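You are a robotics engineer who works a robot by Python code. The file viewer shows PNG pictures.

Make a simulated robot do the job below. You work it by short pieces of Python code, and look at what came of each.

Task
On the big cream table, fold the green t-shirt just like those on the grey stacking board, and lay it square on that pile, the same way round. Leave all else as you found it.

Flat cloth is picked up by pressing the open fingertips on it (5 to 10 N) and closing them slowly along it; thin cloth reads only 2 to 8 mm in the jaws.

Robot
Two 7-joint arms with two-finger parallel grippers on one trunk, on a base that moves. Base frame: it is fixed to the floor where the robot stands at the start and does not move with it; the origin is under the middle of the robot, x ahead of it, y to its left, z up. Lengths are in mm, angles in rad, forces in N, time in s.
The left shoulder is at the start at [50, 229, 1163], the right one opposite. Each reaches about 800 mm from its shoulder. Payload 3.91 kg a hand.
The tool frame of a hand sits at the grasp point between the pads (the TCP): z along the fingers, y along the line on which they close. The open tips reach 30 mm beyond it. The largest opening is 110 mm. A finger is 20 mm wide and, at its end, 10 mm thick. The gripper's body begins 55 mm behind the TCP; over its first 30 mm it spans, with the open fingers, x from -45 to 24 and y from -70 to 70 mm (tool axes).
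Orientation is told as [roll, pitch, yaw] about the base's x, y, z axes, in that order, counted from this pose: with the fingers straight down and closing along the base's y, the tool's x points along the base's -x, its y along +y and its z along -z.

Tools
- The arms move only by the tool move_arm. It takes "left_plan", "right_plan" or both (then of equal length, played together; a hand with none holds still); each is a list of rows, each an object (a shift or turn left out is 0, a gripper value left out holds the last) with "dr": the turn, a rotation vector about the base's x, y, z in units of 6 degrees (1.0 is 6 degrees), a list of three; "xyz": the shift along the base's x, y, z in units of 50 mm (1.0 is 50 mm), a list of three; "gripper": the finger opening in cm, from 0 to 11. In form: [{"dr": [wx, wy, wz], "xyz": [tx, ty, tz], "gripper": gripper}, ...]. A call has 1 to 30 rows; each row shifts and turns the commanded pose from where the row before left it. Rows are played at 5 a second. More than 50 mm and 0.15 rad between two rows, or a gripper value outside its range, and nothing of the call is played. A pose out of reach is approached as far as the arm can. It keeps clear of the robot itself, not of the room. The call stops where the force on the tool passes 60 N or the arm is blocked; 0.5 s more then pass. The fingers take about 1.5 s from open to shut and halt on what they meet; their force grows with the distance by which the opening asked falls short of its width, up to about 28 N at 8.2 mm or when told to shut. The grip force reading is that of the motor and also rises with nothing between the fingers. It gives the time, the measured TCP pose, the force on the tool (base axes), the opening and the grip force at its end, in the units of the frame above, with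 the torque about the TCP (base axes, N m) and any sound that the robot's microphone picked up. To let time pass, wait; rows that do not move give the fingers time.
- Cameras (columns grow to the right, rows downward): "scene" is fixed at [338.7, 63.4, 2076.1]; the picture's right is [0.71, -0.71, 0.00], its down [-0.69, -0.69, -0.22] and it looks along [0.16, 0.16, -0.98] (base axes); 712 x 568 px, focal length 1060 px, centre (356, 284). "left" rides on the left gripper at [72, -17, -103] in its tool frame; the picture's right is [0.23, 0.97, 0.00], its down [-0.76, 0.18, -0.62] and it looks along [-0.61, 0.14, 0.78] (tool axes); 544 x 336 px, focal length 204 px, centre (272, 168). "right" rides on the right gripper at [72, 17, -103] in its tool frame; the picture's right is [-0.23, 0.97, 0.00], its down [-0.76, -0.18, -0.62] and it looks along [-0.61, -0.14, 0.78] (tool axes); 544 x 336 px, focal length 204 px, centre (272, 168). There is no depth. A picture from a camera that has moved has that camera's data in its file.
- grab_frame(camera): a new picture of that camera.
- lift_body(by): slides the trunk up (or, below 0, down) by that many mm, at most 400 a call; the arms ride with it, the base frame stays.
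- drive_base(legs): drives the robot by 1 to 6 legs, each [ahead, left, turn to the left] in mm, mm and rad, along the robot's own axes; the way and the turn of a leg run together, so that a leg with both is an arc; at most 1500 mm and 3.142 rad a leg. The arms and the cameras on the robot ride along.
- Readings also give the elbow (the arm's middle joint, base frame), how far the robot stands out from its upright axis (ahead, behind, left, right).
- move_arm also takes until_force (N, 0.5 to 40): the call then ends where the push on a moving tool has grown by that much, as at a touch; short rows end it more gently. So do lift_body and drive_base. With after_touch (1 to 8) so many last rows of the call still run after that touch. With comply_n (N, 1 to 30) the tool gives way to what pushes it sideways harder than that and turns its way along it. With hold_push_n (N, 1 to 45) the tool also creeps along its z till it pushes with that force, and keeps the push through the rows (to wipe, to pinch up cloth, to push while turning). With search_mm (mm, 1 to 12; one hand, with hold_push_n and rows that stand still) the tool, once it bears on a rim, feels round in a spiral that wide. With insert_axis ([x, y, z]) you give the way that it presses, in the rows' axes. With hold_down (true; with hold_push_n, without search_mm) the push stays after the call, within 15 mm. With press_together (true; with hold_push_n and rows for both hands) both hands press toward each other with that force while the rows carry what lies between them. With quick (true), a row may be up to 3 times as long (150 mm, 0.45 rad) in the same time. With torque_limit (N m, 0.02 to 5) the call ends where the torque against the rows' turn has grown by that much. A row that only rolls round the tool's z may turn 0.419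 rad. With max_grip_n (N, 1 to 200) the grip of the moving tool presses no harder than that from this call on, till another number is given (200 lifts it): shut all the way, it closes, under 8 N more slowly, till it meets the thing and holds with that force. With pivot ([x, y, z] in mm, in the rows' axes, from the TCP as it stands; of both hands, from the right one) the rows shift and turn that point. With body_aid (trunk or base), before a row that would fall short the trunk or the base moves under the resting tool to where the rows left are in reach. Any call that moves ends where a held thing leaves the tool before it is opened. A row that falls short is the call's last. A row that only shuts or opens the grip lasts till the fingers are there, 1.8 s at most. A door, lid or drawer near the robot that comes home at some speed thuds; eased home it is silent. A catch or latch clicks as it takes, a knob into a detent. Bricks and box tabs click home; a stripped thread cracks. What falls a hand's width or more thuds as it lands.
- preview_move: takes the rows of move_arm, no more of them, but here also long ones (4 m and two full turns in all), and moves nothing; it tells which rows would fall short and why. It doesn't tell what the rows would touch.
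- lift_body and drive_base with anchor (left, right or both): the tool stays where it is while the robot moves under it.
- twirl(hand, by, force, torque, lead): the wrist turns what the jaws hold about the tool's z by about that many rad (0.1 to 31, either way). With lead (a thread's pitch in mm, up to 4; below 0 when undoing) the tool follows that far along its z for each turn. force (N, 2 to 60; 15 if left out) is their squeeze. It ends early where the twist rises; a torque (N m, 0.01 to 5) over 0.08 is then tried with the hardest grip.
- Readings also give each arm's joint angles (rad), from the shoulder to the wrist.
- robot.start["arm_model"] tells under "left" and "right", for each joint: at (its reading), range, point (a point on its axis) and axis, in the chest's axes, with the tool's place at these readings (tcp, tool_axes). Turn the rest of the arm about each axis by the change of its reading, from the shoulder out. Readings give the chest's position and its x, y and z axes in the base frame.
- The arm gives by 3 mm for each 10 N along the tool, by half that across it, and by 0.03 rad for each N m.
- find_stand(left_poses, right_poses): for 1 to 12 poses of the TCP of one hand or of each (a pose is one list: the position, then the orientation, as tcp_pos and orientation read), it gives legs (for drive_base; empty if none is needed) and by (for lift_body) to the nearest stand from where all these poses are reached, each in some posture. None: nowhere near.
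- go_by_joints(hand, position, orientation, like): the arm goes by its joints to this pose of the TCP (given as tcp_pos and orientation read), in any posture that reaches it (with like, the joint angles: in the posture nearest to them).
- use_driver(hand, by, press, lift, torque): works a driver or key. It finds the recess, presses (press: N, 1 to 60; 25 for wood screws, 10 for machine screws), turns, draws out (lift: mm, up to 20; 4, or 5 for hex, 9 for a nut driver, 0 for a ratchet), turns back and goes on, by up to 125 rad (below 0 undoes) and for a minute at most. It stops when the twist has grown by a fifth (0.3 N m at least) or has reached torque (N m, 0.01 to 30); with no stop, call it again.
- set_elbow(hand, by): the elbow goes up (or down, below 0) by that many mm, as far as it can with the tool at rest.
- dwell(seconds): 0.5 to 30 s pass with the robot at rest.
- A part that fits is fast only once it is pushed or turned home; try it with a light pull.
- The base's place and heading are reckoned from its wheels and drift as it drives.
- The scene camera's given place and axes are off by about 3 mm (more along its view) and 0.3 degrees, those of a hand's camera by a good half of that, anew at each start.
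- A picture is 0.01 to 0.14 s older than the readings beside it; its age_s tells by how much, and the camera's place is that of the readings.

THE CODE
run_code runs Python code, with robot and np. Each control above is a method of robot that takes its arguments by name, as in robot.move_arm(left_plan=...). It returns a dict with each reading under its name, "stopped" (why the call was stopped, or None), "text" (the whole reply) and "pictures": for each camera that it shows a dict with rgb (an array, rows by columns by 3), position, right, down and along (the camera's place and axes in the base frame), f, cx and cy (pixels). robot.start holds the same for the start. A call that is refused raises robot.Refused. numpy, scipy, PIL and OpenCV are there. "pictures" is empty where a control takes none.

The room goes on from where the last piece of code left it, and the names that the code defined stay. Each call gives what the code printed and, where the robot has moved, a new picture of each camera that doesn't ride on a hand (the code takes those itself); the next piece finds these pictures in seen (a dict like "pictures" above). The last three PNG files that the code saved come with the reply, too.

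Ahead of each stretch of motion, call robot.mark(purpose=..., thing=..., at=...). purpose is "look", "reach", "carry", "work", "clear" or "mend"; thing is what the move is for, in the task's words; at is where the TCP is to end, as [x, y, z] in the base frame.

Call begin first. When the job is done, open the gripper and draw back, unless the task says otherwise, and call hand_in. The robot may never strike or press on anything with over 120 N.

Request:
begin()

```text
The code runs in /workdir/runs/start0.
time_s: 0.0
left_tcp_pos: [271.3, 319.5, 1130.8]
left_orientation: [-0.007, -0.005, 0.0]
left_force: [0.0, 0.0, 0.0]
left_torque: [0.0, 0.0, 0.0]
left_opening: 109.9
left_grip_force: 0.0
left_joint angles: [0.178, 1.915, 0.312, 2.299, -0.984, 1.681, -2.354]
left_elbow: [49.0, 519.0, 1275.0]
right_tcp_pos: [285.3, -13.3, 1129.4]
right_orientation: [0.002, -0.002, -0.004]
right_force: [0.0, 0.0, 0.0]
right_torque: [0.0, 0.0, 0.0]
right_opening: 109.9
right_grip_force: 0.0
right_joint angles: [1.85, 0.298, -1.278, 2.033, -1.159, 1.77, -1.321]
right_elbow: [339.0, -302.1, 1252.1]
trunk travel left (down, up): [-383.0, 120.0]
robot x, y, heading: [-3.4, -0.9, 0.003]
stands out: [400.0, 300.0, 590.0, 360.0]
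chest position: [-0.0, 0.0, 1162.9]
chest axes: [[1.0, 0.0, 0.0], [0.0, 1.0, 0.0], [0.0, 0.0, 1.0]]
at 0 s; pictures: scene
```

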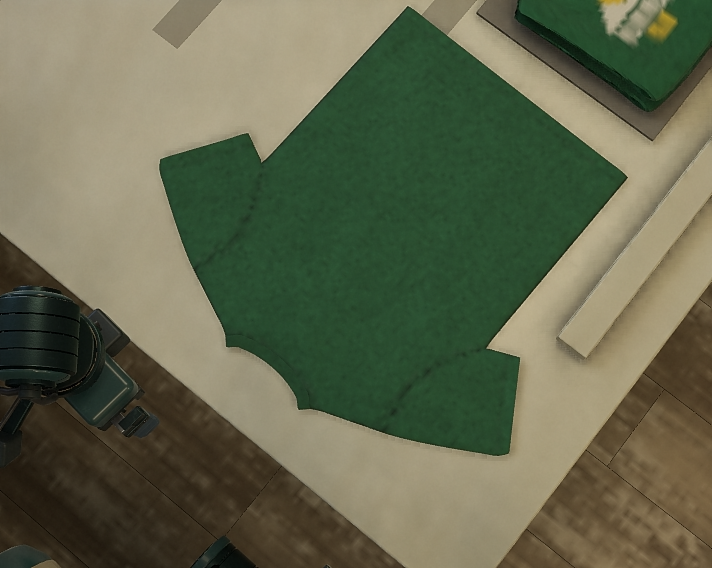

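```python
from PIL import Image
import json
print({k:(v if k not in('pictures',) else None) for k,v in robot.start.items()})
def save(p,name,scale=1):
    im=Image.fromarray(p['rgb'])
    if scale!=1: im=im.resize((int(im.width*scale),int(im.height*scale)),Image.LANCZOS)
    im.save(name)
P={}
for c in ['scene','left','right']:
    r=robot.grab_frame(camera=c)
    p=r['pictures'][c]; P[c]=p
    print(c,{k:v for k,v in p.items() if k!='rgb'})
    save(p,c+'.png',2)
```

```text
{'stopped': None, 'text': 'time_s: 0.0\nleft_tcp_pos: [271.3, 319.5, 1130.8]\nleft_orientation: [-0.007, -0.005, 0.0]\nleft_force: [0.0, 0.0, 0.0]\nleft_torque: [0.0, 0.0, 0.0]\nleft_opening: 109.9\nleft_grip_force: 0.0\nleft_joint angles: [0.178, 1.915, 0.312, 2.299, -0.984, 1.681, -2.354]\nleft_elbow: [49.0, 519.0, 1275.0]\nright_tcp_pos: [285.3, -13.3, 1129.4]\nright_orientation: [0.002, -0.002, -0.004]\nright_force: [0.0, 0.0, 0.0]\nright_torque: [0.0, 0.0, 0.0]\nright_opening: 109.9\nright_grip_force: 0.0\nright_joint angles: [1.85, 0.298, -1.278, 2.033, -1.159, 1.77, -1.321]\nright_elbow: [339.0, -302.1, 1252.1]\ntrunk travel left (down, up): [-383.0, 120.0]\nrobot x, y, heading: [-3.4, -0.9, 0.003]\nstands out: [400.0, 300.0, 590.0, 360.0]\nchest position: [-0.0, 0.0, 1162.9]\nchest axes: [[1.0, 0.0, 0.0], [0.0, 1.0, 0.0], [0.0, 0.0, 1.0]]', 'time_s': 0.0, 'left_tcp_pos': [271.3, 319.5, 1130.8], 'left_orientation': [-0.007, -0.005, 0.0], 'left_force': [0.0, 0.0, 0.0], 'left_torque': [0.0, 0.0, 0.0], 'left_opening': 109.9, 'left_grip_force': 0.0, 'left_joint angles': [0.178, 1.915, 0.312, 2.299, -0.984, 1.681, -2.354], 'left_elbow': [49.0, 519.0, 1275.0], 'right_tcp_pos': [285.3, -13.3, 1129.4], 'right_orientation': [0.002, -0.002, -0.004], 'right_force': [0.0, 0.0, 0.0], 'right_torque': [0.0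, 0.0, 0.0], 'right_opening': 109.9, 'right_grip_force': 0.0, 'right_joint angles': [1.85, 0.298, -1.278, 2.033, -1.159, 1.77, -1.321], 'right_elbow': [339.0, -302.1, 1252.1], 'trunk travel left (down, up)': [-383.0, 120.0], 'robot x, y, heading': [-3.4, -0.9, 0.003], 'stands out': [400.0, 300.0, 590.0, 360.0], 'chest position': [-0.0, 0.0, 1162.9], 'chest axes': [[1.0, 0.0, 0.0], [0.0, 1.0, 0.0], [0.0, 0.0, 1.0]], 'pictures': None, 'arm_model': {'left': {'at': [0.1775, 1.91428, 0.31241, 2.29825, -0.98419, 1.68093, -2.35497], 'range': [[-1.15192, 2.96706], [-0.40143, 2.56563], [-2.56563, 2.56563], [0.03491, 2.51327], [-2.86234, 2.86234], [-2.00713, 2.00713], [-3.00197, 3.00197]], 'point': [[50.0, 164.6, 0.0], [50.0, 229.0, 0.0], [44.5, 316.6, 30.8], [49.3, 518.8, 111.8], [127.5, 464.0, 134.1], [270.5, 320.5, 158.1], [270.7, 320.1, 103.1]], 'axis': [[0.0, -1.0, 0.0], [0.9843, 0.0, 0.1765], [0.0594, -0.9416, -0.3315], [0.4607, 0.3205, -0.8277], [-0.701, 0.7034, -0.1178], [0.7084, 0.7058, -0.0011], [-0.0049, 0.0065, 1.0]], 'slides': [False, False, False, False, False, False, False], 'tcp': [271.4, 319.3, -31.8], 'tool_axes': [[-1.0, 0.0006, -0.0049], [0.0007, 1.0, -0.0065], [0.0049, -0.0065, -1.0]]}, 'right': {'at': [1.8504, 0.29793, -1.27828, 2.03331, -1.15855, 1.77011, -1.32139], 'range': [[-1.15192, 2.96706], [-0.40143, 2.56563], [-2.56563, 2.56563], [0.03491, 2.51327], [-2.86234, 2.86234], [-2.00713, 2.00713], [-3.00197, 3.00197]], 'point': [[50.0, -164.6, 0.0], [50.0, -229.0, 0.0], [135.4, -256.3, 24.5], [338.6, -301.7, 88.9], [333.8, -207.6, 116.0], [284.9, -13.7, 156.7], [285.0, -13.6, 101.7]], 'axis': [[0.0, -1.0, 0.0], [0.276, 0.0, -0.9611], [0.9188, -0.2935, 0.2639], [-0.3457, -0.2757, 0.8969], [-0.2395, 0.9501, 0.1998], [-0.9698, -0.244, -0.0021], [0.0016, 0.0022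, -1.0]], 'slides': [False, False, False, False, False, False, False], 'tcp': [285.2, -13.3, -33.3], 'tool_axes': [[-1.0, 0.0029, -0.0016], [0.0029, 1.0, 0.0022], [0.0016, 0.0022, -1.0]]}}}
scene {'position': array([ 338.7,   63.4, 2076.1]), 'right': array([ 0.7062, -0.708 ,  0.    ]), 'down': array([-0.6906, -0.6888, -0.2204]), 'along': array([ 0.1561,  0.1557, -0.9754]), 'f': 1059.9, 'cx': 356.0, 'cy': 284.0, 'age_s': 0.093}
left {'position': array([ 198.2,  303. , 1234.4]), 'right': array([-0.2265,  0.974 , -0.0093]), 'down': array([0.759 , 0.1824, 0.6251]), 'along': array([ 0.6105,  0.1346, -0.7805]), 'f': 203.8, 'cx': 272.0, 'cy': 168.0, 'age_s': 0.039}
right {'position': array([ 213.3,    3.5, 1232.4]), 'right': array([2.303e-01, 9.731e-01, 5.000e-04]), 'down': array([ 0.7603, -0.1803,  0.6241]), 'along': array([ 0.6074, -0.1434, -0.7814]), 'f': 203.8, 'cx': 272.0, 'cy': 168.0, 'age_s': 0.041}
at 0 s; pictures: scene.png, left.png, right.png
```

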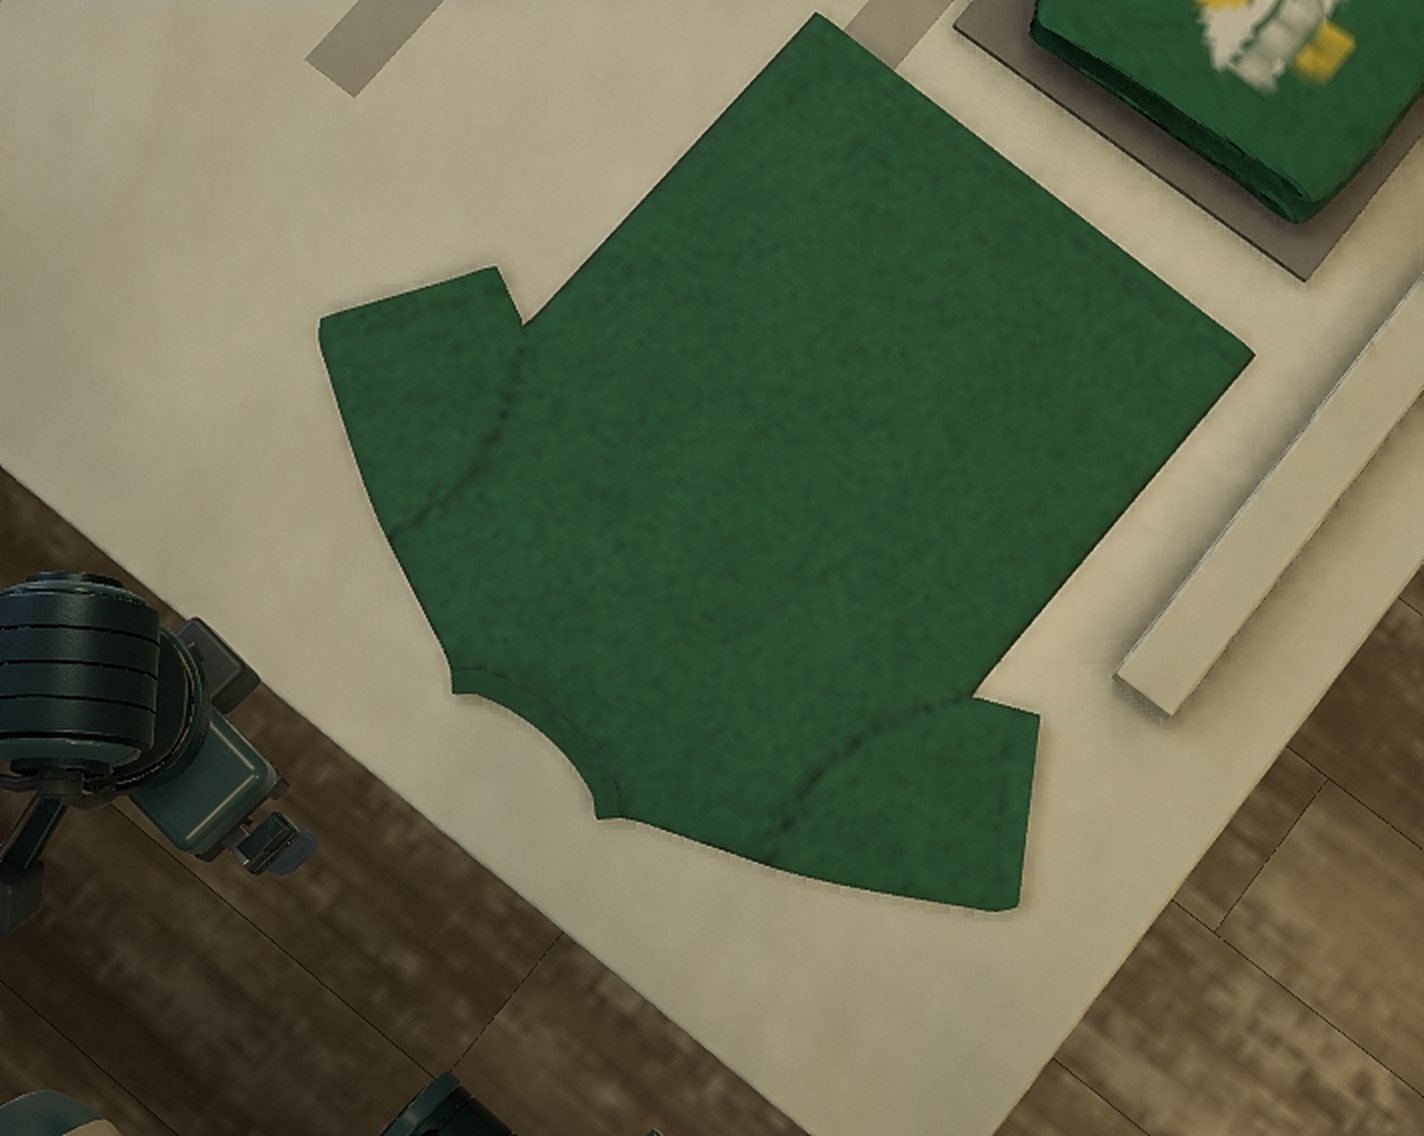

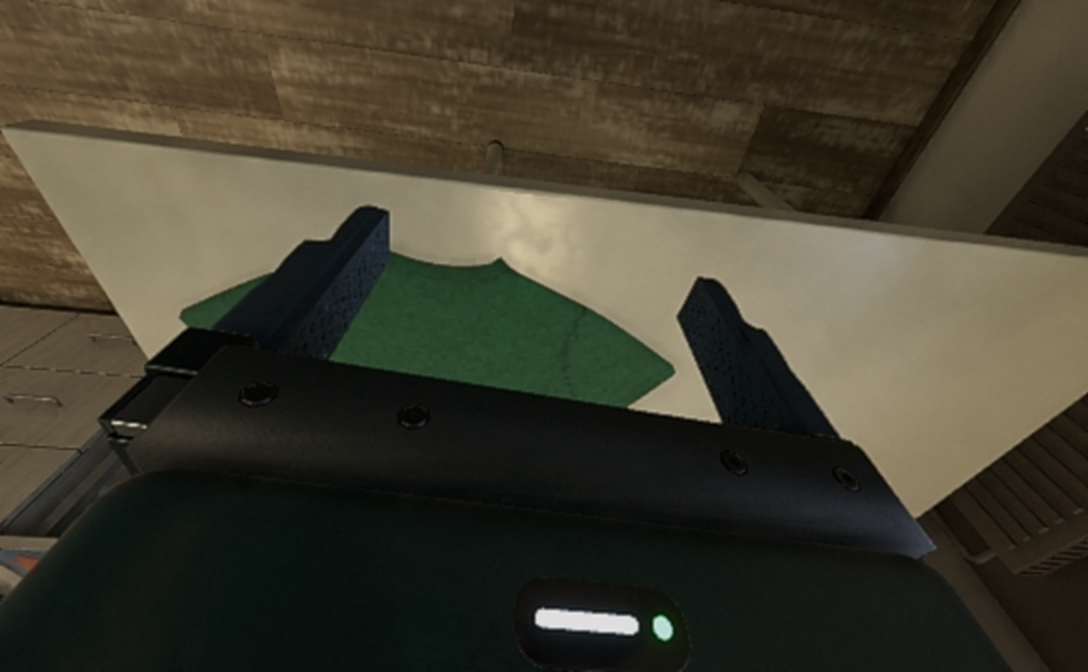

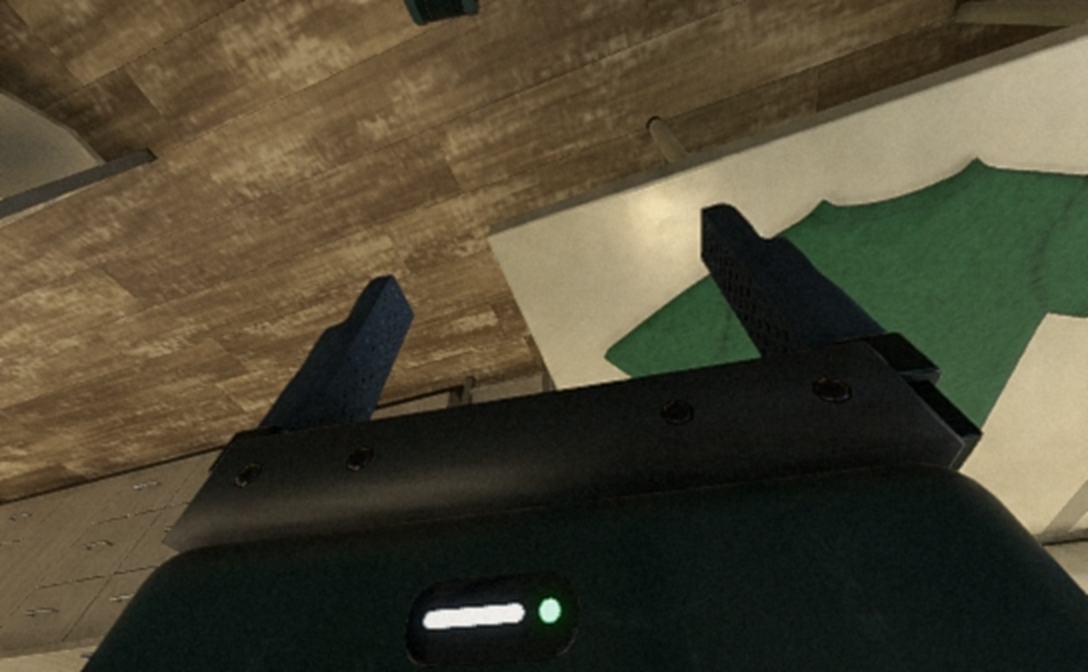

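```python
import cv2
def ray(p,u,v):
    d=p['along']+p['right']*(u-p['cx'])/p['f']+p['down']*(v-p['cy'])/p['f']
    return np.array(p['position'],float),d/np.linalg.norm(d)
def tri(obs):
    A=np.zeros((3,3));b=np.zeros(3)
    for p,u,v in obs:
        o,d=ray(p,u,v);M=np.eye(3)-np.outer(d,d);A+=M;b+=M@o
    X=np.linalg.solve(A,b)
    return X.round(1),[round(float(np.linalg.norm(np.cross(X-ray(p,u,v)[0],ray(p,u,v)[1]))),1) for p,u,v in obs]
def onz(p,u,v,z):
    o,d=ray(p,u,v);return o+d*(z-o[2])/d[2]
def proj(p,X):
    X=np.asarray(X,float)-p['position'];z=X@p['along']
    return np.stack([p['cx']+p['f']*(X@p['right'])/z,p['cy']+p['f']*(X@p['down'])/z],-1)
S,L,R=P['scene'],P['left'],P['right']
print(tri([(S,227,346),(L,250.5,129.5),(R,488.5,79.5)]))
print(tri([(S,299,409),(R,411.5,100.5)]))
print(tri([(S,160,160),(L,337.5,184.5)]))
print(tri([(S,509,454),(L,90.5,158.5),(R,303,178)]))
print(tri([(S,262,162),(R,523,157)]))
```

```text
(array([374.4, 301.6, 909.6]), [0.6, 1.4, 0.9])
(array([381.5, 194.6, 908.5]), [0.1, 0.1])
(array([470.8, 515.8, 900.8]), [2.1, 2.1])
(array([5.105e+02, 4.000e-01, 9.075e+02]), [3.2, 3.8, 2.5])
(array([552.1, 429.2, 907.2]), [0.8, 0.8])
at 0 s; pictures: none, as the robot has not moved
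```

```python
from PIL import ImageDraw
def topview(p,z,x0,x1,y0,y1,s=1.5,grid=50,name=None):
    # up = +x, left = +y
    H=int((x1-x0)*s);W=int((y1-y0)*s)
    xs=x1-np.arange(H)/s; ys=y1-np.arange(W)/s
    X=np.stack([np.repeat(xs[:,None],W,1),np.repeat(ys[None,:],H,0),np.full((H,W),z)],-1)
    uv=proj(p,X).astype(np.float32)
    behind=((X-p['position'])@p['along'])<=0
    uv[behind]=-10
    im=cv2.remap(p['rgb'],uv[...,0]-0.0,uv[...,1]-0.0,cv2.INTER_CUBIC)
    I=Image.fromarray(im);d=ImageDraw.Draw(I,'RGBA')
    if grid:
        for x in range(int(np.ceil(x0/grid))*grid,int(x1)+1,grid):
            d.line([(0,(x1-x)*s),(W,(x1-x)*s)],fill=(255,255,255,50));d.text((2,(x1-x)*s),str(x),fill=(255,0,0,255))
        for y in range(int(np.ceil(y0/grid))*grid,int(y1)+1,grid):
            d.line([((y1-y)*s,0),((y1-y)*s,H)],fill=(255,255,255,50));d.text(((y1-y)*s+2,2),str(y),fill=(255,0,0,255))
    if name:I.save(name)
    return I
topview(S,905,250,1200,-150,800,1.3,name='top.png')
Image.fromarray(S['rgb'][0:200,440:712]).resize((272*5,200*5),Image.LANCZOS).save('pile.png')
for n,(u,v) in dict(hemL=(408.5,6.5),hemR=(627.5,177.5),pitL=(262,162),pitR=(487,348),slLlow=(248.5,133),slLtop=(160,160),slRlow=(520,357.5),slRtop=(509,454),colL=(227,346),colR=(299,409),shL=(196,270),shR=(386,432),boardL=(476.5,13),boardR=(653,140),bar1=(558,339),bar2=(585,357)).items():
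    print(n,onz(S,u,v,905).round(1))
```

```text
hemL [813.3 447.5 905. ]
hemR [838.  116.9 905. ]
pitL [551.9 430.5 905. ]
pitR [577.6  94.9 905. ]
slLlow [565.6 467.4 905. ]
slLtop [469.8 516.3 905. ]
slRlow [595.8  61.5 905. ]
slRtop [509.3  -2.6 905. ]
colL [374.  302.3 905. ]
colR [381.6 195.  905. ]
shL [409.3 390.6 905. ]
shR [431.4 109.4 905. ]
boardL [864.9 383.6 905. ]
boardR [893.4 126.4 905. ]
bar1 [641.1  45.6 905. ]
bar2 [647.4  10.5 905. ]
at 0 s; pictures: top.png, pile.png
```

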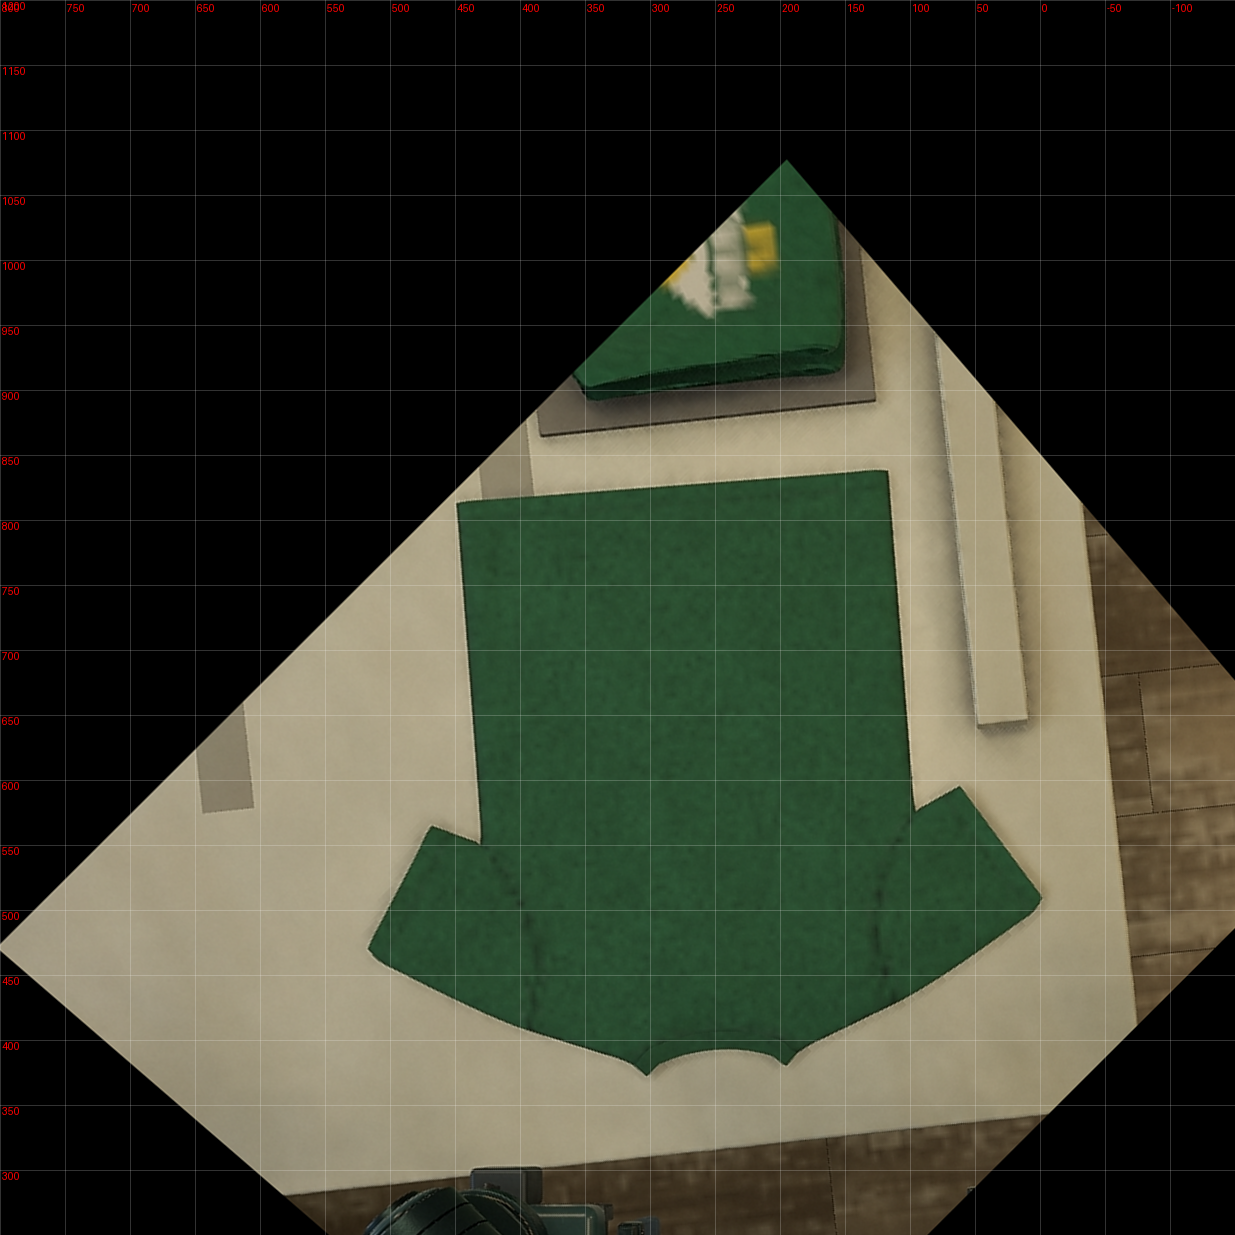

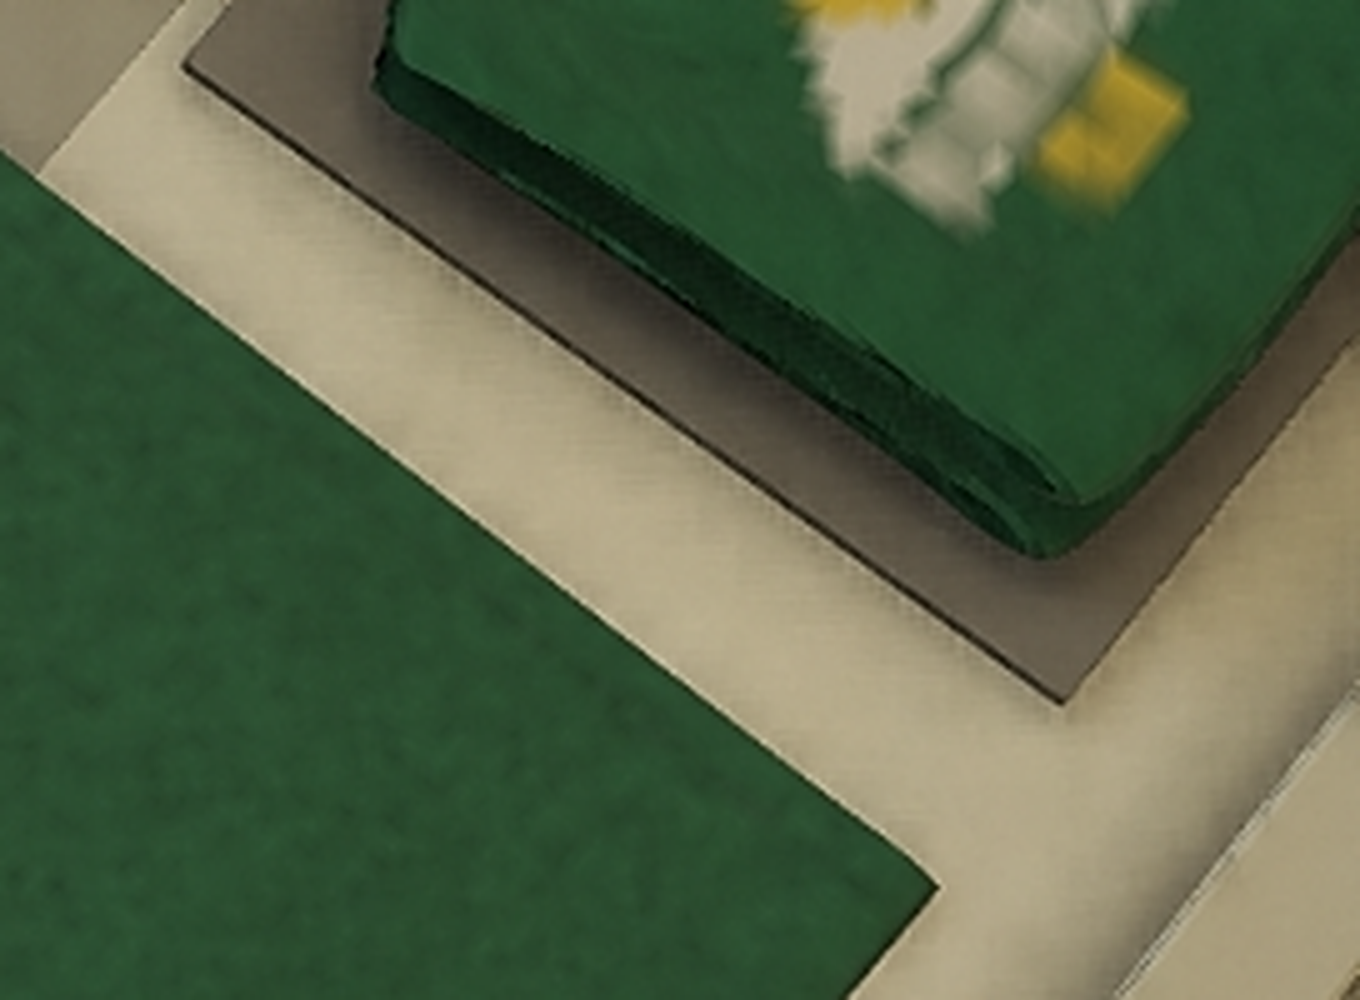

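```python
for n,(p,u,v,z) in dict(leg1L=(L,248,72,0),leg1R=(R,327,61,0),leg2L=(L,372,88,0),leg2R=(R,478,6,0),cornL=(L,1.5,64,905),cornR=(R,244.5,118.5,905),edgeL=(L,540,127,905),far=(L,460,257,905),far2=(L,543,198,905),baseR=(R,76,77,100),baseR2=(R,50,80,300)).items():
    print(n,onz(p,u,v,z).round(0))
a=topview(L,0,-800,1500,-1200,1800,0.4,grid=200)
b=topview(R,0,-800,1500,-1200,1800,0.4,grid=200)
a.save('a.png');b.save('b.png')
Image.fromarray(S['rgb'][400:568,0:400]).resize((1200,504),Image.LANCZOS).save('c.png')
```

```text
leg1L [520. 227.   0.]
leg1R [514. 241.   0.]
leg2L [439. 951.   0.]
leg2R [441. 953.   0.]
cornL [357. -76. 905.]
cornR [351. -78. 905.]
edgeL [256. 797. 905.]
far [ 666. 1013.  905.]
far2 [396. 988. 905.]
baseR [  263. -1063.   100.]
baseR2 [ 238. -995.  300.]
at 0 s; pictures: a.png, b.png, c.png
```

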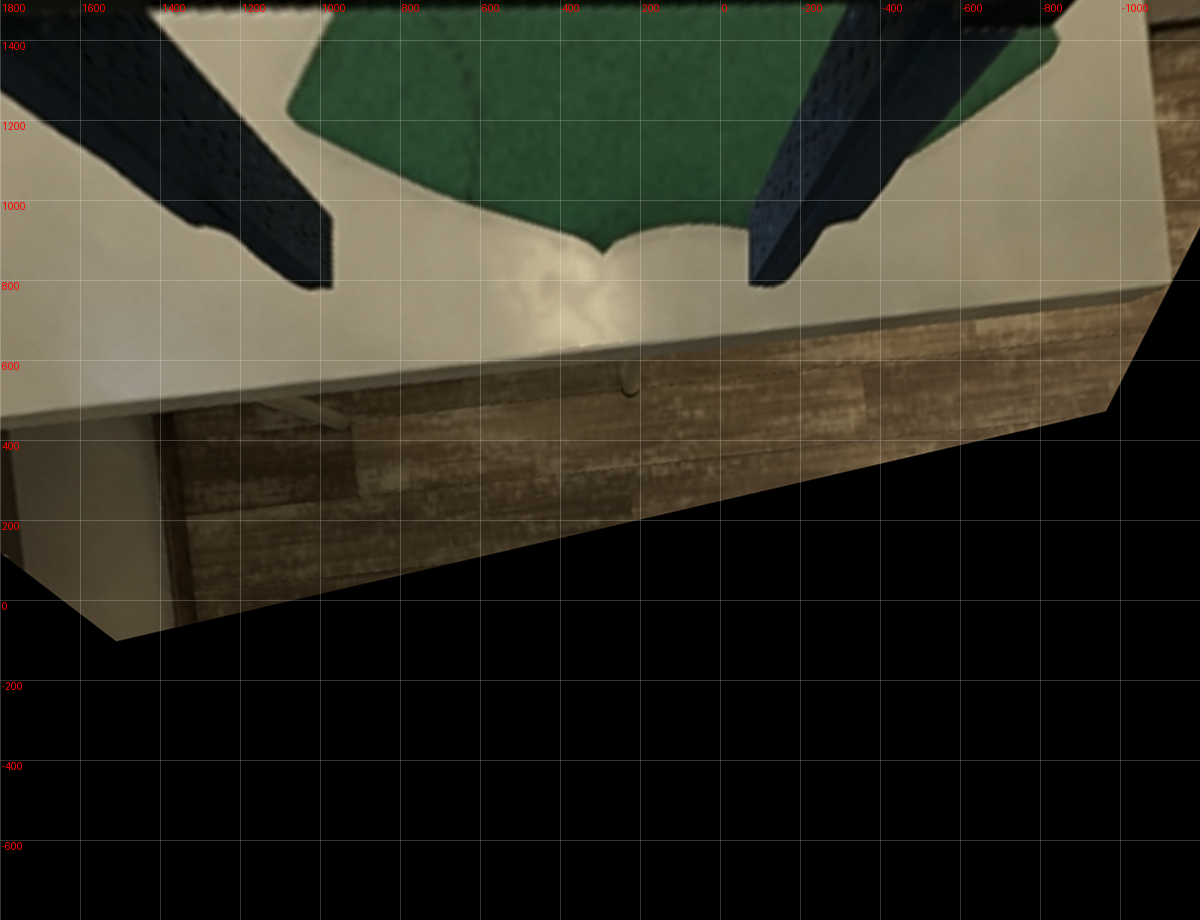

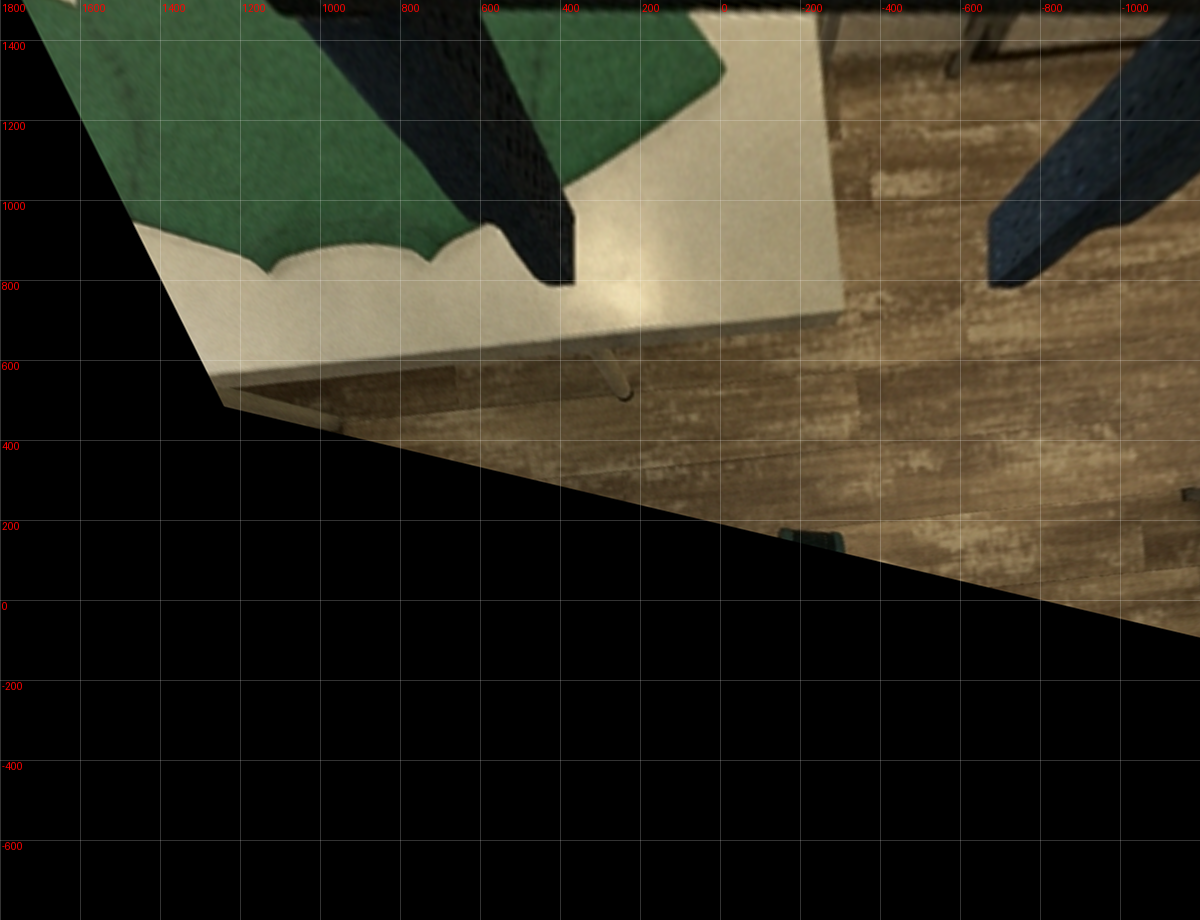

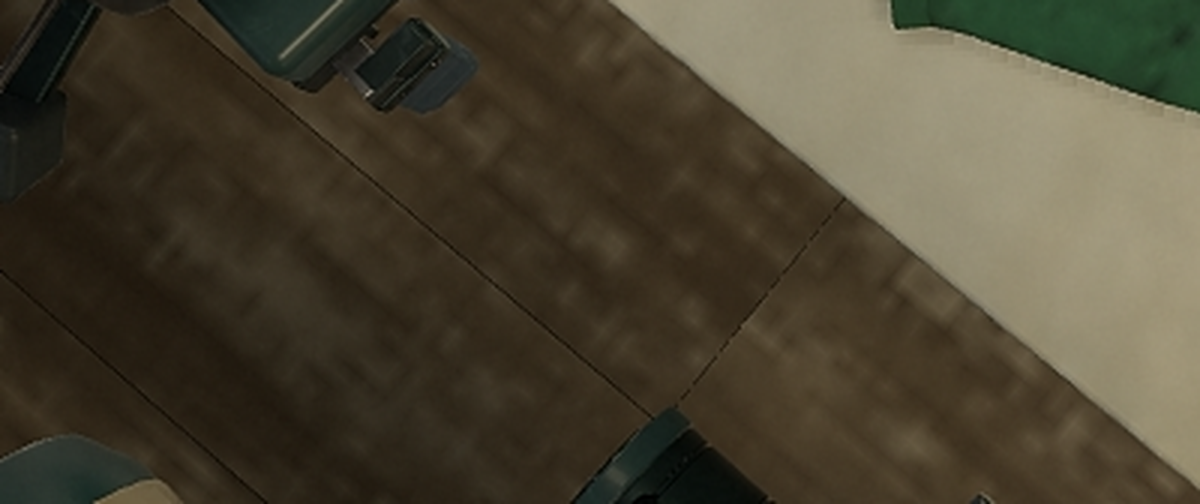

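```python
from scipy.spatial.transform import Rotation as Rot
from scipy.optimize import least_squares
AM=robot.start['arm_model']
def fk(h,q):
    m=AM[h];T=np.eye(4);pts=[]
    for i in range(7):
        a=np.array(m['axis'][i]);a=a/np.linalg.norm(a);p=np.array(m['point'][i])
        pts.append(T[:3,:3]@p+T[:3,3])
        Rm=Rot.from_rotvec(a*(q[i]-m['at'][i])).as_matrix()
        M=np.eye(4);M[:3,:3]=Rm;M[:3,3]=p-Rm@p;T=T@M
    return T[:3,:3]@np.array(m['tcp'])+T[:3,3],T[:3,:3]@np.array(m['tool_axes']).T,np.array(pts)
q=np.array(AM['left']['at'])
for e in [0.035,0.2,0.4,0.6,0.8,1.0,1.5,2.0,2.5]:
    q[3]=e;t,Rm,pts=fk('left',q);print(e,np.linalg.norm(pts[5]-pts[1]).round(0),np.linalg.norm(t-pts[5]).round(0))
print(onz(S,225,545,150).round(),onz(S,20,560,1220).round())
# table edges
e1=[onz(S,0,232,905),onz(S,408,568,905)];e2=[onz(S,497,568,905),onz(S,712,281,905)]
print(e1,e2,np.arctan2(*(e2[1]-e2[0])[1::-1]),np.arctan2(*(e1[0]-e1[1])[1::-1]))
print(robot.find_stand(left_poses=[[480,490,935,0,0,1.68]],right_poses=[[800,435,935,0,0,1.68]])['text'])
print(robot.find_stand(left_poses=[[950,330,975,0,0,1.68]],right_poses=[[1080,340,975,0,0,1.68]])['text'])
```

```text
0.035 611.0 190.0
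0.2 611.0 190.0
0.4 606.0 190.0
0.6 595.0 190.0
0.8 577.0 190.0
1.0 555.0 190.0
1.5 474.0 190.0
2.0 363.0 190.0
2.5 231.0 190.0
[149. 201. 150.] [ 133.  230. 1220.]
[array([281.37372608, 582.17902113, 905.        ]), array([345.15395245,  -8.60015161, 905.        ])] [array([412.28674732, -75.90405811, 905.        ]), array([813.55937403, -32.89727541, 905.        ])] 0.10676840882836267 1.6783393077531916
legs: [[150.0, 450.0, 0.0], [0.0, 0.0, 0.262]]
by: 0.0
legs: [[900.0, -225.0, 0.0], [0.0, 0.0, 1.571]]
by: 0.0
at 0 s; pictures: scene
```

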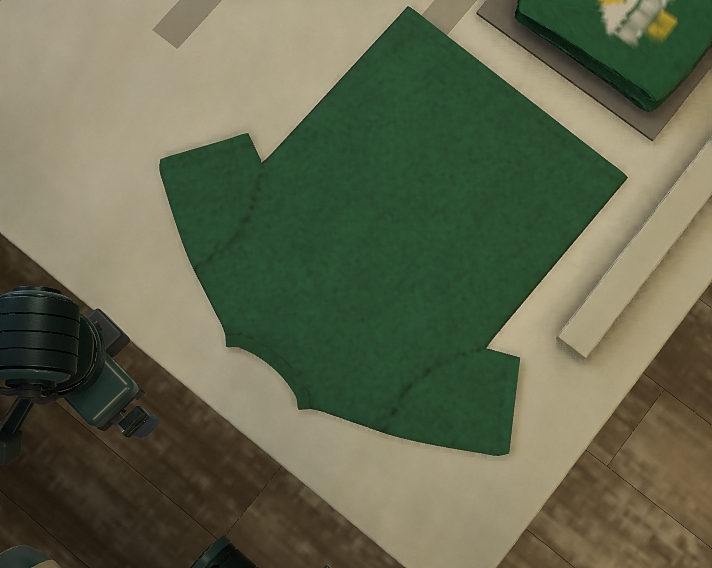

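```python
def edge_dist(x,y):  # distance outside right edge
    n=np.array([np.sin(0.107),-np.cos(0.107)]);return (np.array([x,y])-np.array([412.3,-75.9]))@n
for xl,xr in [(700,1000),(750,1050),(660,980),(800,1100),(900,1200)]:
  for y in [380,430,470,510]:
    r=robot.find_stand(left_poses=[[xl,y,935,0,0,1.68]],right_poses=[[xr,y+30,935,0,0,1.68]])
    lg=r.get('legs')
    print(xl,y,lg,r.get('by'), edge_dist(*lg[0][:2]).round() if lg else None)
```

```text
700 380 None None None
700 430 None None None
700 470 None None None
700 510 None None None
750 380 None None None
750 430 None None None
750 470 None None None
750 510 None None None
660 380 None None None
660 430 None None None
660 470 None None None
660 510 None None None
800 380 None None None
800 430 None None None
800 470 None None None
800 510 None None None
900 380 None None None
900 430 None None None
900 470 None None None
900 510 None None None
at 0 s; pictures: scene
```

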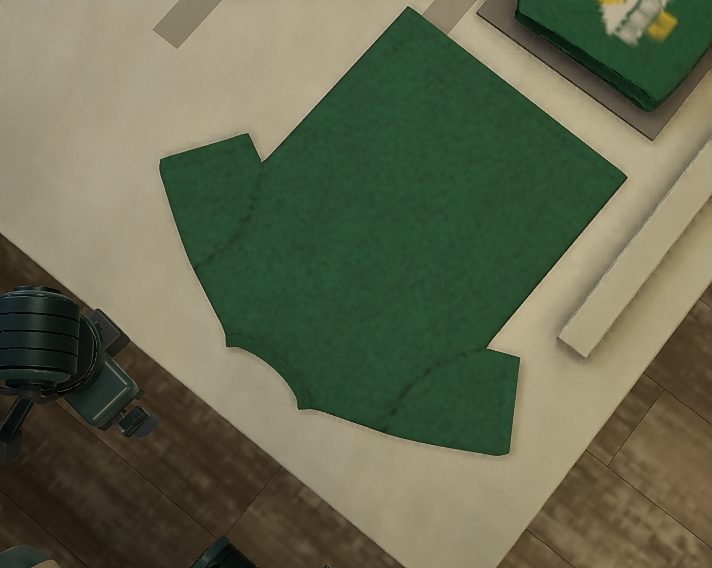

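```python
import time
t0=time.time()
for x,y in [(950,330),(950,360),(950,400),(950,440),(1050,380),(1050,420),(850,330),(850,370),(850,400)]:
    r=robot.find_stand(left_poses=[[x,y,935,0,0,1.68]])
    lg=r.get('legs')
    print(x,y,lg,r.get('by'), edge_dist(*lg[0][:2]).round() if lg else None)
for x,y in [(700,300),(750,300),(800,300),(830,300),(800,500),(830,500),(860,500)]:
    r=robot.find_stand(left_poses=[[x,y,935,0,0,0.1]])
    lg=r.get('legs')
    print(x,y,lg,r.get('by'), (lg[0][0]-(345.15-(lg[0][1]+8.6)*0.108)) if lg else None)
print(r['text'],time.time()-t0)
```

```text
950 330 [[675.0, -300.0, 0.0]] 0.0 251.0
950 360 [[675.0, -300.0, 0.0]] 0.0 251.0
950 400 [[675.0, -225.0, 0.0]] -200.0 176.0
950 440 [[750.0, -225.0, 0.0]] -200.0 184.0
1050 380 [[825.0, -300.0, 0.0]] 0.0 267.0
1050 420 [[900.0, -225.0, 0.0]] 0.0 200.0
850 330 [[525.0, -300.0, 0.0]] 0.0 235.0
850 370 [[600.0, -300.0, 0.0]] 0.0 243.0
850 400 [[675.0, -300.0, 0.0]] 0.0 251.0
700 300 [[150.0, 0.0, 0.0], [0.0, 0.0, -0.262]] 0.0 -194.22119999999995
750 300 [[150.0, 75.0, 0.0], [0.0, 0.0, -0.262]] 0.0 -186.1212
800 300 [[450.0, -300.0, 0.0]] 0.0 73.37880000000001
830 300 [[525.0, -300.0, 0.0]] 0.0 148.3788
800 500 [[75.0, 375.0, 0.0], [0.0, 0.0, -1.047]] 0.0 -228.72119999999995
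830 500 [[900.0, -225.0, 0.0], [0.0, 0.0, 0.262]] 0.0 531.4788000000001
860 500 [[900.0, -225.0, 0.0], [0.0, 0.0, 0.262]] 0.0 531.4788000000001
legs: [[900.0, -225.0, 0.0], [0.0, 0.0, 0.262]]
by: 0.0 3.2065036296844482
at 0 s; pictures: scene
```

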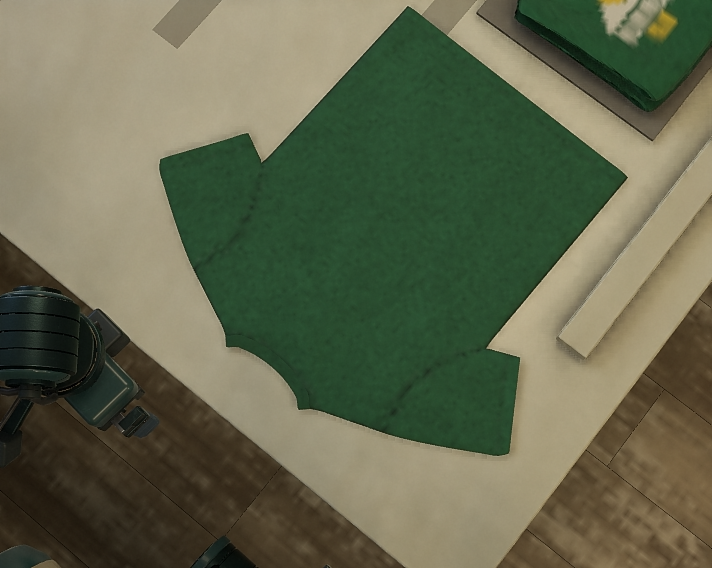

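```python
def twist(p0,p1):
    th=p1[2]-p0[2];c,s=np.cos(p0[2]),np.sin(p0[2])
    d=np.array([[c,s],[-s,c]])@(np.array(p1[:2])-np.array(p0[:2]))
    if abs(th)<1e-4:return [float(d[0]),float(d[1]),float(th)]
    V=np.array([[np.sin(th),-(1-np.cos(th))],[1-np.cos(th),np.sin(th)]])/th
    v=np.linalg.solve(V,d);return [float(v[0]),float(v[1]),float(th)]
def show(r,keys=('time_s','stopped','left_tcp_pos','left_orientation','left_force','left_opening','right_tcp_pos','right_orientation','right_force','right_opening')):
    global last
    last=r
    print(' | '.join(f"{k}: {r.get(k)}" for k in keys))
tw=twist([-3.4,-0.9,0.003],[640,-275,1.66]);print(tw)
robot.mark(purpose='reach',thing='green t-shirt',at=[330,90,1130])
r=robot.drive_base(legs=[[v*0.5 for v in tw]])
print(r['text'])
```

```text
[259.6608822393001, -742.1526729126053, 1.657]
time_s: 3.9
left_tcp_pos: [206.0, 134.7, 1130.8]
left_orientation: [-0.007, -0.005, 0.826]
left_force: [0.0, 0.1, 0.1]
left_torque: [-0.01, -0.01, 0.0]
left_opening: 109.9
left_grip_force: 0.1
left_joint angles: [0.178, 1.915, 0.312, 2.299, -0.984, 1.681, -2.354]
left_elbow: [-91.2, 106.2, 1274.9]
right_tcp_pos: [459.8, -80.3, 1129.4]
right_orientation: [0.002, -0.002, 0.824]
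right_force: [-0.2, -0.2, 0.0]
right_torque: [0.02, -0.04, 0.0]
right_opening: 109.9
right_grip_force: 0.0
right_joint angles: [1.85, 0.298, -1.278, 2.033, -1.159, 1.77, -1.321]
right_elbow: [709.0, -237.0, 1251.9]
trunk travel left (down, up): [-383.0, 120.0]
robot x, y, heading: [256.7, -285.6, 0.825]
stands out: [400.0, 300.0, 590.0, 360.0]
chest position: [257.0, -281.3, 1162.9]
chest axes: [[0.6776, 0.7354, 0.0001], [-0.7354, 0.6776, -0.0003], [-0.0003, 0.0002, 1.0]]
at 4 s; pictures: scene
```

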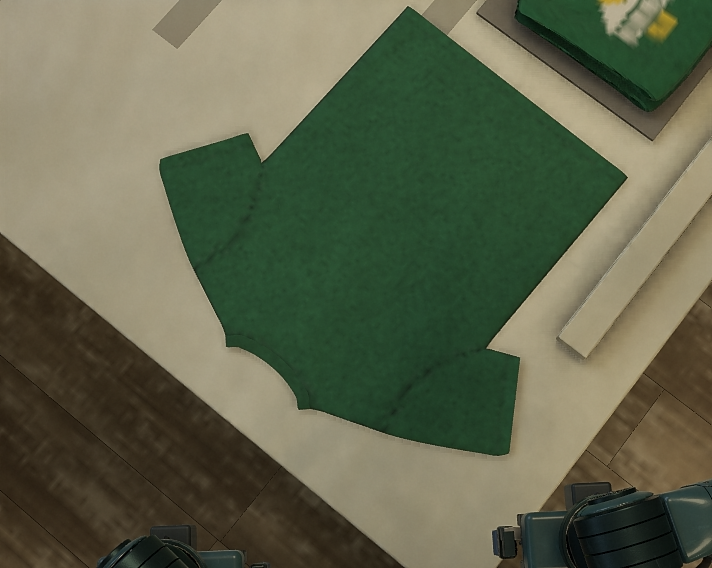

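```python
tw=twist(r['robot x, y, heading'],[645,-272,1.66]);print(tw,edge_dist(645,-272))
robot.mark(purpose='reach',thing='green t-shirt',at=[630,70,1130])
r=robot.drive_base(legs=[tw,[58,0,0]])
print(r['text'])
def grab(c,name=None,scale=2):
    p=robot.grab_frame(camera=c)['pictures'][c]
    if name: save(p,name,scale)
    return p
L1=grab('left','left.png');R1=grab('right','right.png')
```

```text
[142.16782669068388, -373.9462571970374, 0.835] 219.8299121103023
time_s: 8.7
left_tcp_pos: [286.0, 33.8, 1131.0]
left_orientation: [-0.007, -0.005, 1.657]
left_force: [0.0, 0.0, 0.1]
left_torque: [-0.01, 0.0, 0.0]
left_opening: 109.9
left_grip_force: 0.0
left_joint angles: [0.178, 1.915, 0.312, 2.299, -0.984, 1.681, -2.354]
left_elbow: [105.8, -204.0, 1275.2]
right_tcp_pos: [616.2, 76.1, 1129.7]
right_orientation: [0.002, -0.002, 1.655]
right_force: [0.0, -0.1, -0.1]
right_torque: [0.02, 0.01, 0.01]
right_opening: 109.9
right_grip_force: 0.1
right_joint angles: [1.85, 0.298, -1.278, 2.033, -1.159, 1.77, -1.321]
right_elbow: [899.1, 155.0, 1251.9]
trunk travel left (down, up): [-383.0, 120.0]
robot x, y, heading: [630.5, -210.0, 1.659]
stands out: [400.0, 300.0, 590.0, 360.0]
chest position: [627.6, -209.1, 1162.9]
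chest axes: [[-0.086, 0.9963, 0.0004], [-0.9963, -0.086, 0.0], [0.0, -0.0004, 1.0]]
at 9 s; pictures: scene, left.png, right.png
```

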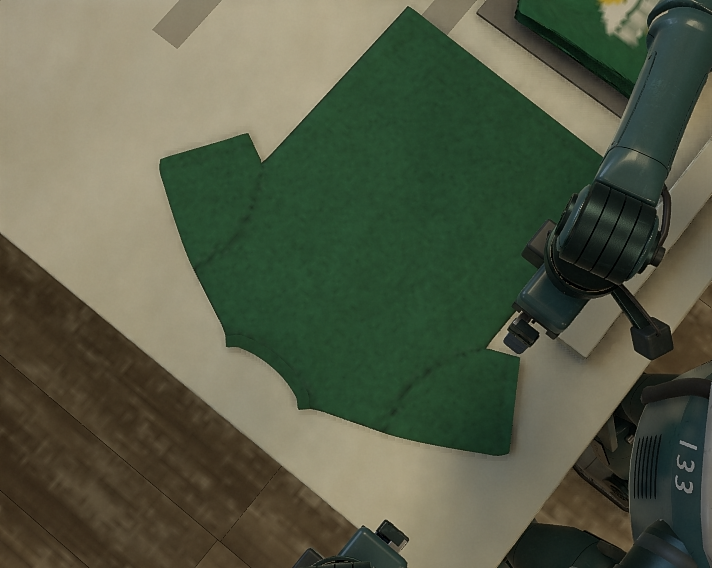

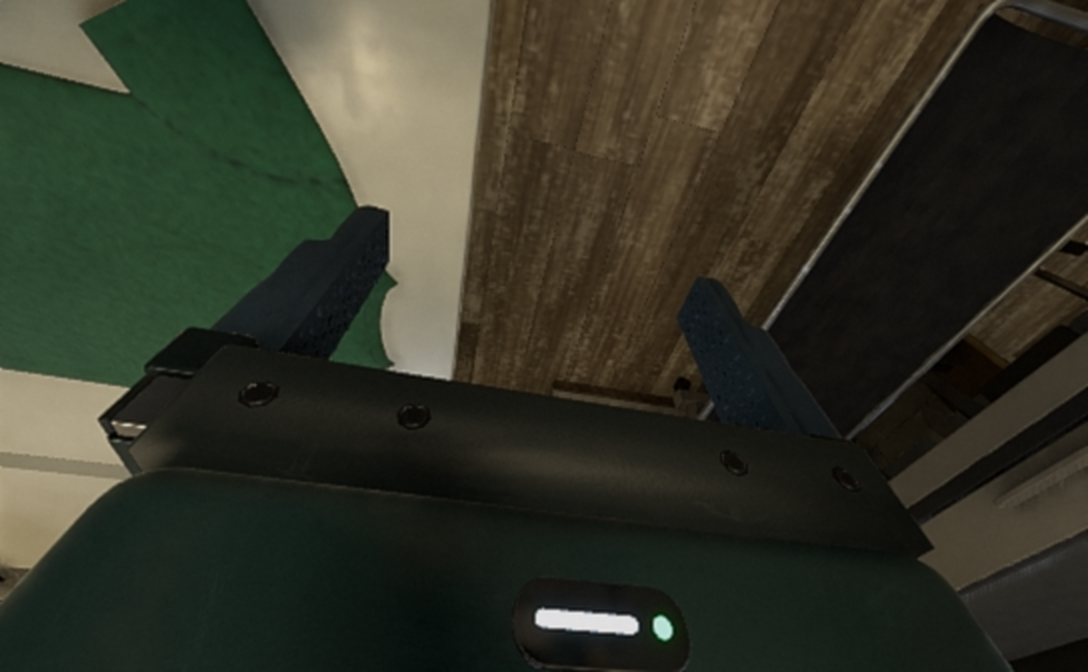

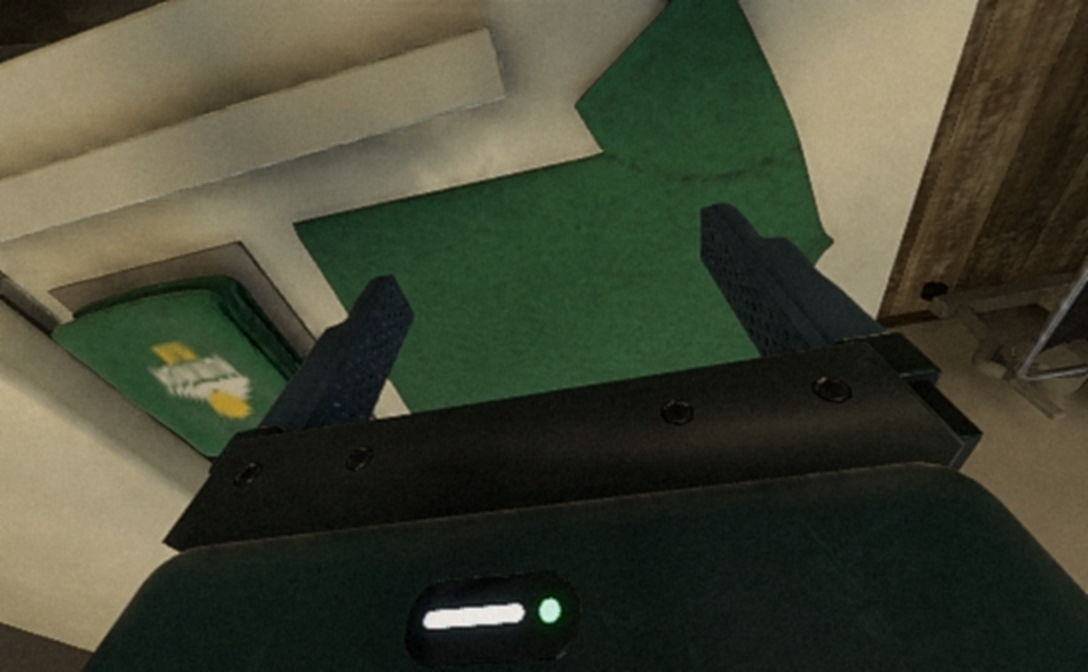

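```python
topview(R1,935,800,1250,50,500,2.2,name='top.png')
Image.fromarray(R1['rgb'][100:250,0:200]).resize((1200,900),Image.BICUBIC).save('pile.png')
for n,(p,u,v,su,sv) in dict(hemR=(R1,147.5,111.5,627.5,177.5),pitR=(R1,302,76.5,487,348),slRlow=(R1,288,52.5,520,357.5),colR=(R1,417,120.5,299,409),boardR=(R1,120.5,120.5,653,140),pitRL=(L1,65.5,47,487,348),slRlowL=(L1,40.5,12.5,520,357.5),colRL=(L1,199,141,299,409),bar2=(R1,244.5,14,585,357),bar1=(R1,252.5,48.5,558,339)).items():
    print(n,onz(p,u,v,905).round(1),onz(S,su,sv,905).round(1),tri([(p,u,v),(S,su,sv)]))
print(onz(R1,25,145,908))
```

```text
hemR [832.5 109.4 905. ] [838.  116.9 905. ] (array([848.7, 117.7, 880.8]), [0.5, 0.5])
pitR [572.7  91.8 905. ] [577.6  94.9 905. ] (array([574.8,  92.7, 909.9]), [2.7, 2.7])
slRlow [590.5  56.8 905. ] [595.8  61.5 905. ] (array([592.6,  58.7, 911.2]), [3.3, 3.3])
colR [379.  193.1 905. ] [381.6 195.  905. ] (array([380.7, 193.6, 906.5]), [1.5, 1.5])
boardR [887.1 117.8 905. ] [893.4 126.4 905. ] (array([904.8, 126.6, 883. ]), [1.4, 1.4])
pitRL [573.3  97.2 905. ] [577.6  94.9 905. ] (array([577. ,  96.8, 902. ]), [2.1, 2.1])
slRlowL [592.8  62.8 905. ] [595.8  61.5 905. ] (array([595.8,  62.6, 902.2]), [1.2, 1.2])
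colRL [379. 195. 905.] [381.6 195.  905. ] (array([380.5, 195.5, 903.7]), [1.2, 1.2])
bar2 [641.5   5.4 905. ] [647.4  10.5 905. ] (array([640.2,   8.4, 928. ]), [3.4, 3.4])
bar1 [639.2  44.7 905. ] [641.1  45.6 905. ] (array([639.6,  45. , 908.4]), [1.0, 1.0])
[1089.40424355  136.07929079  908.        ]
at 9 s; pictures: top.png, pile.png
```

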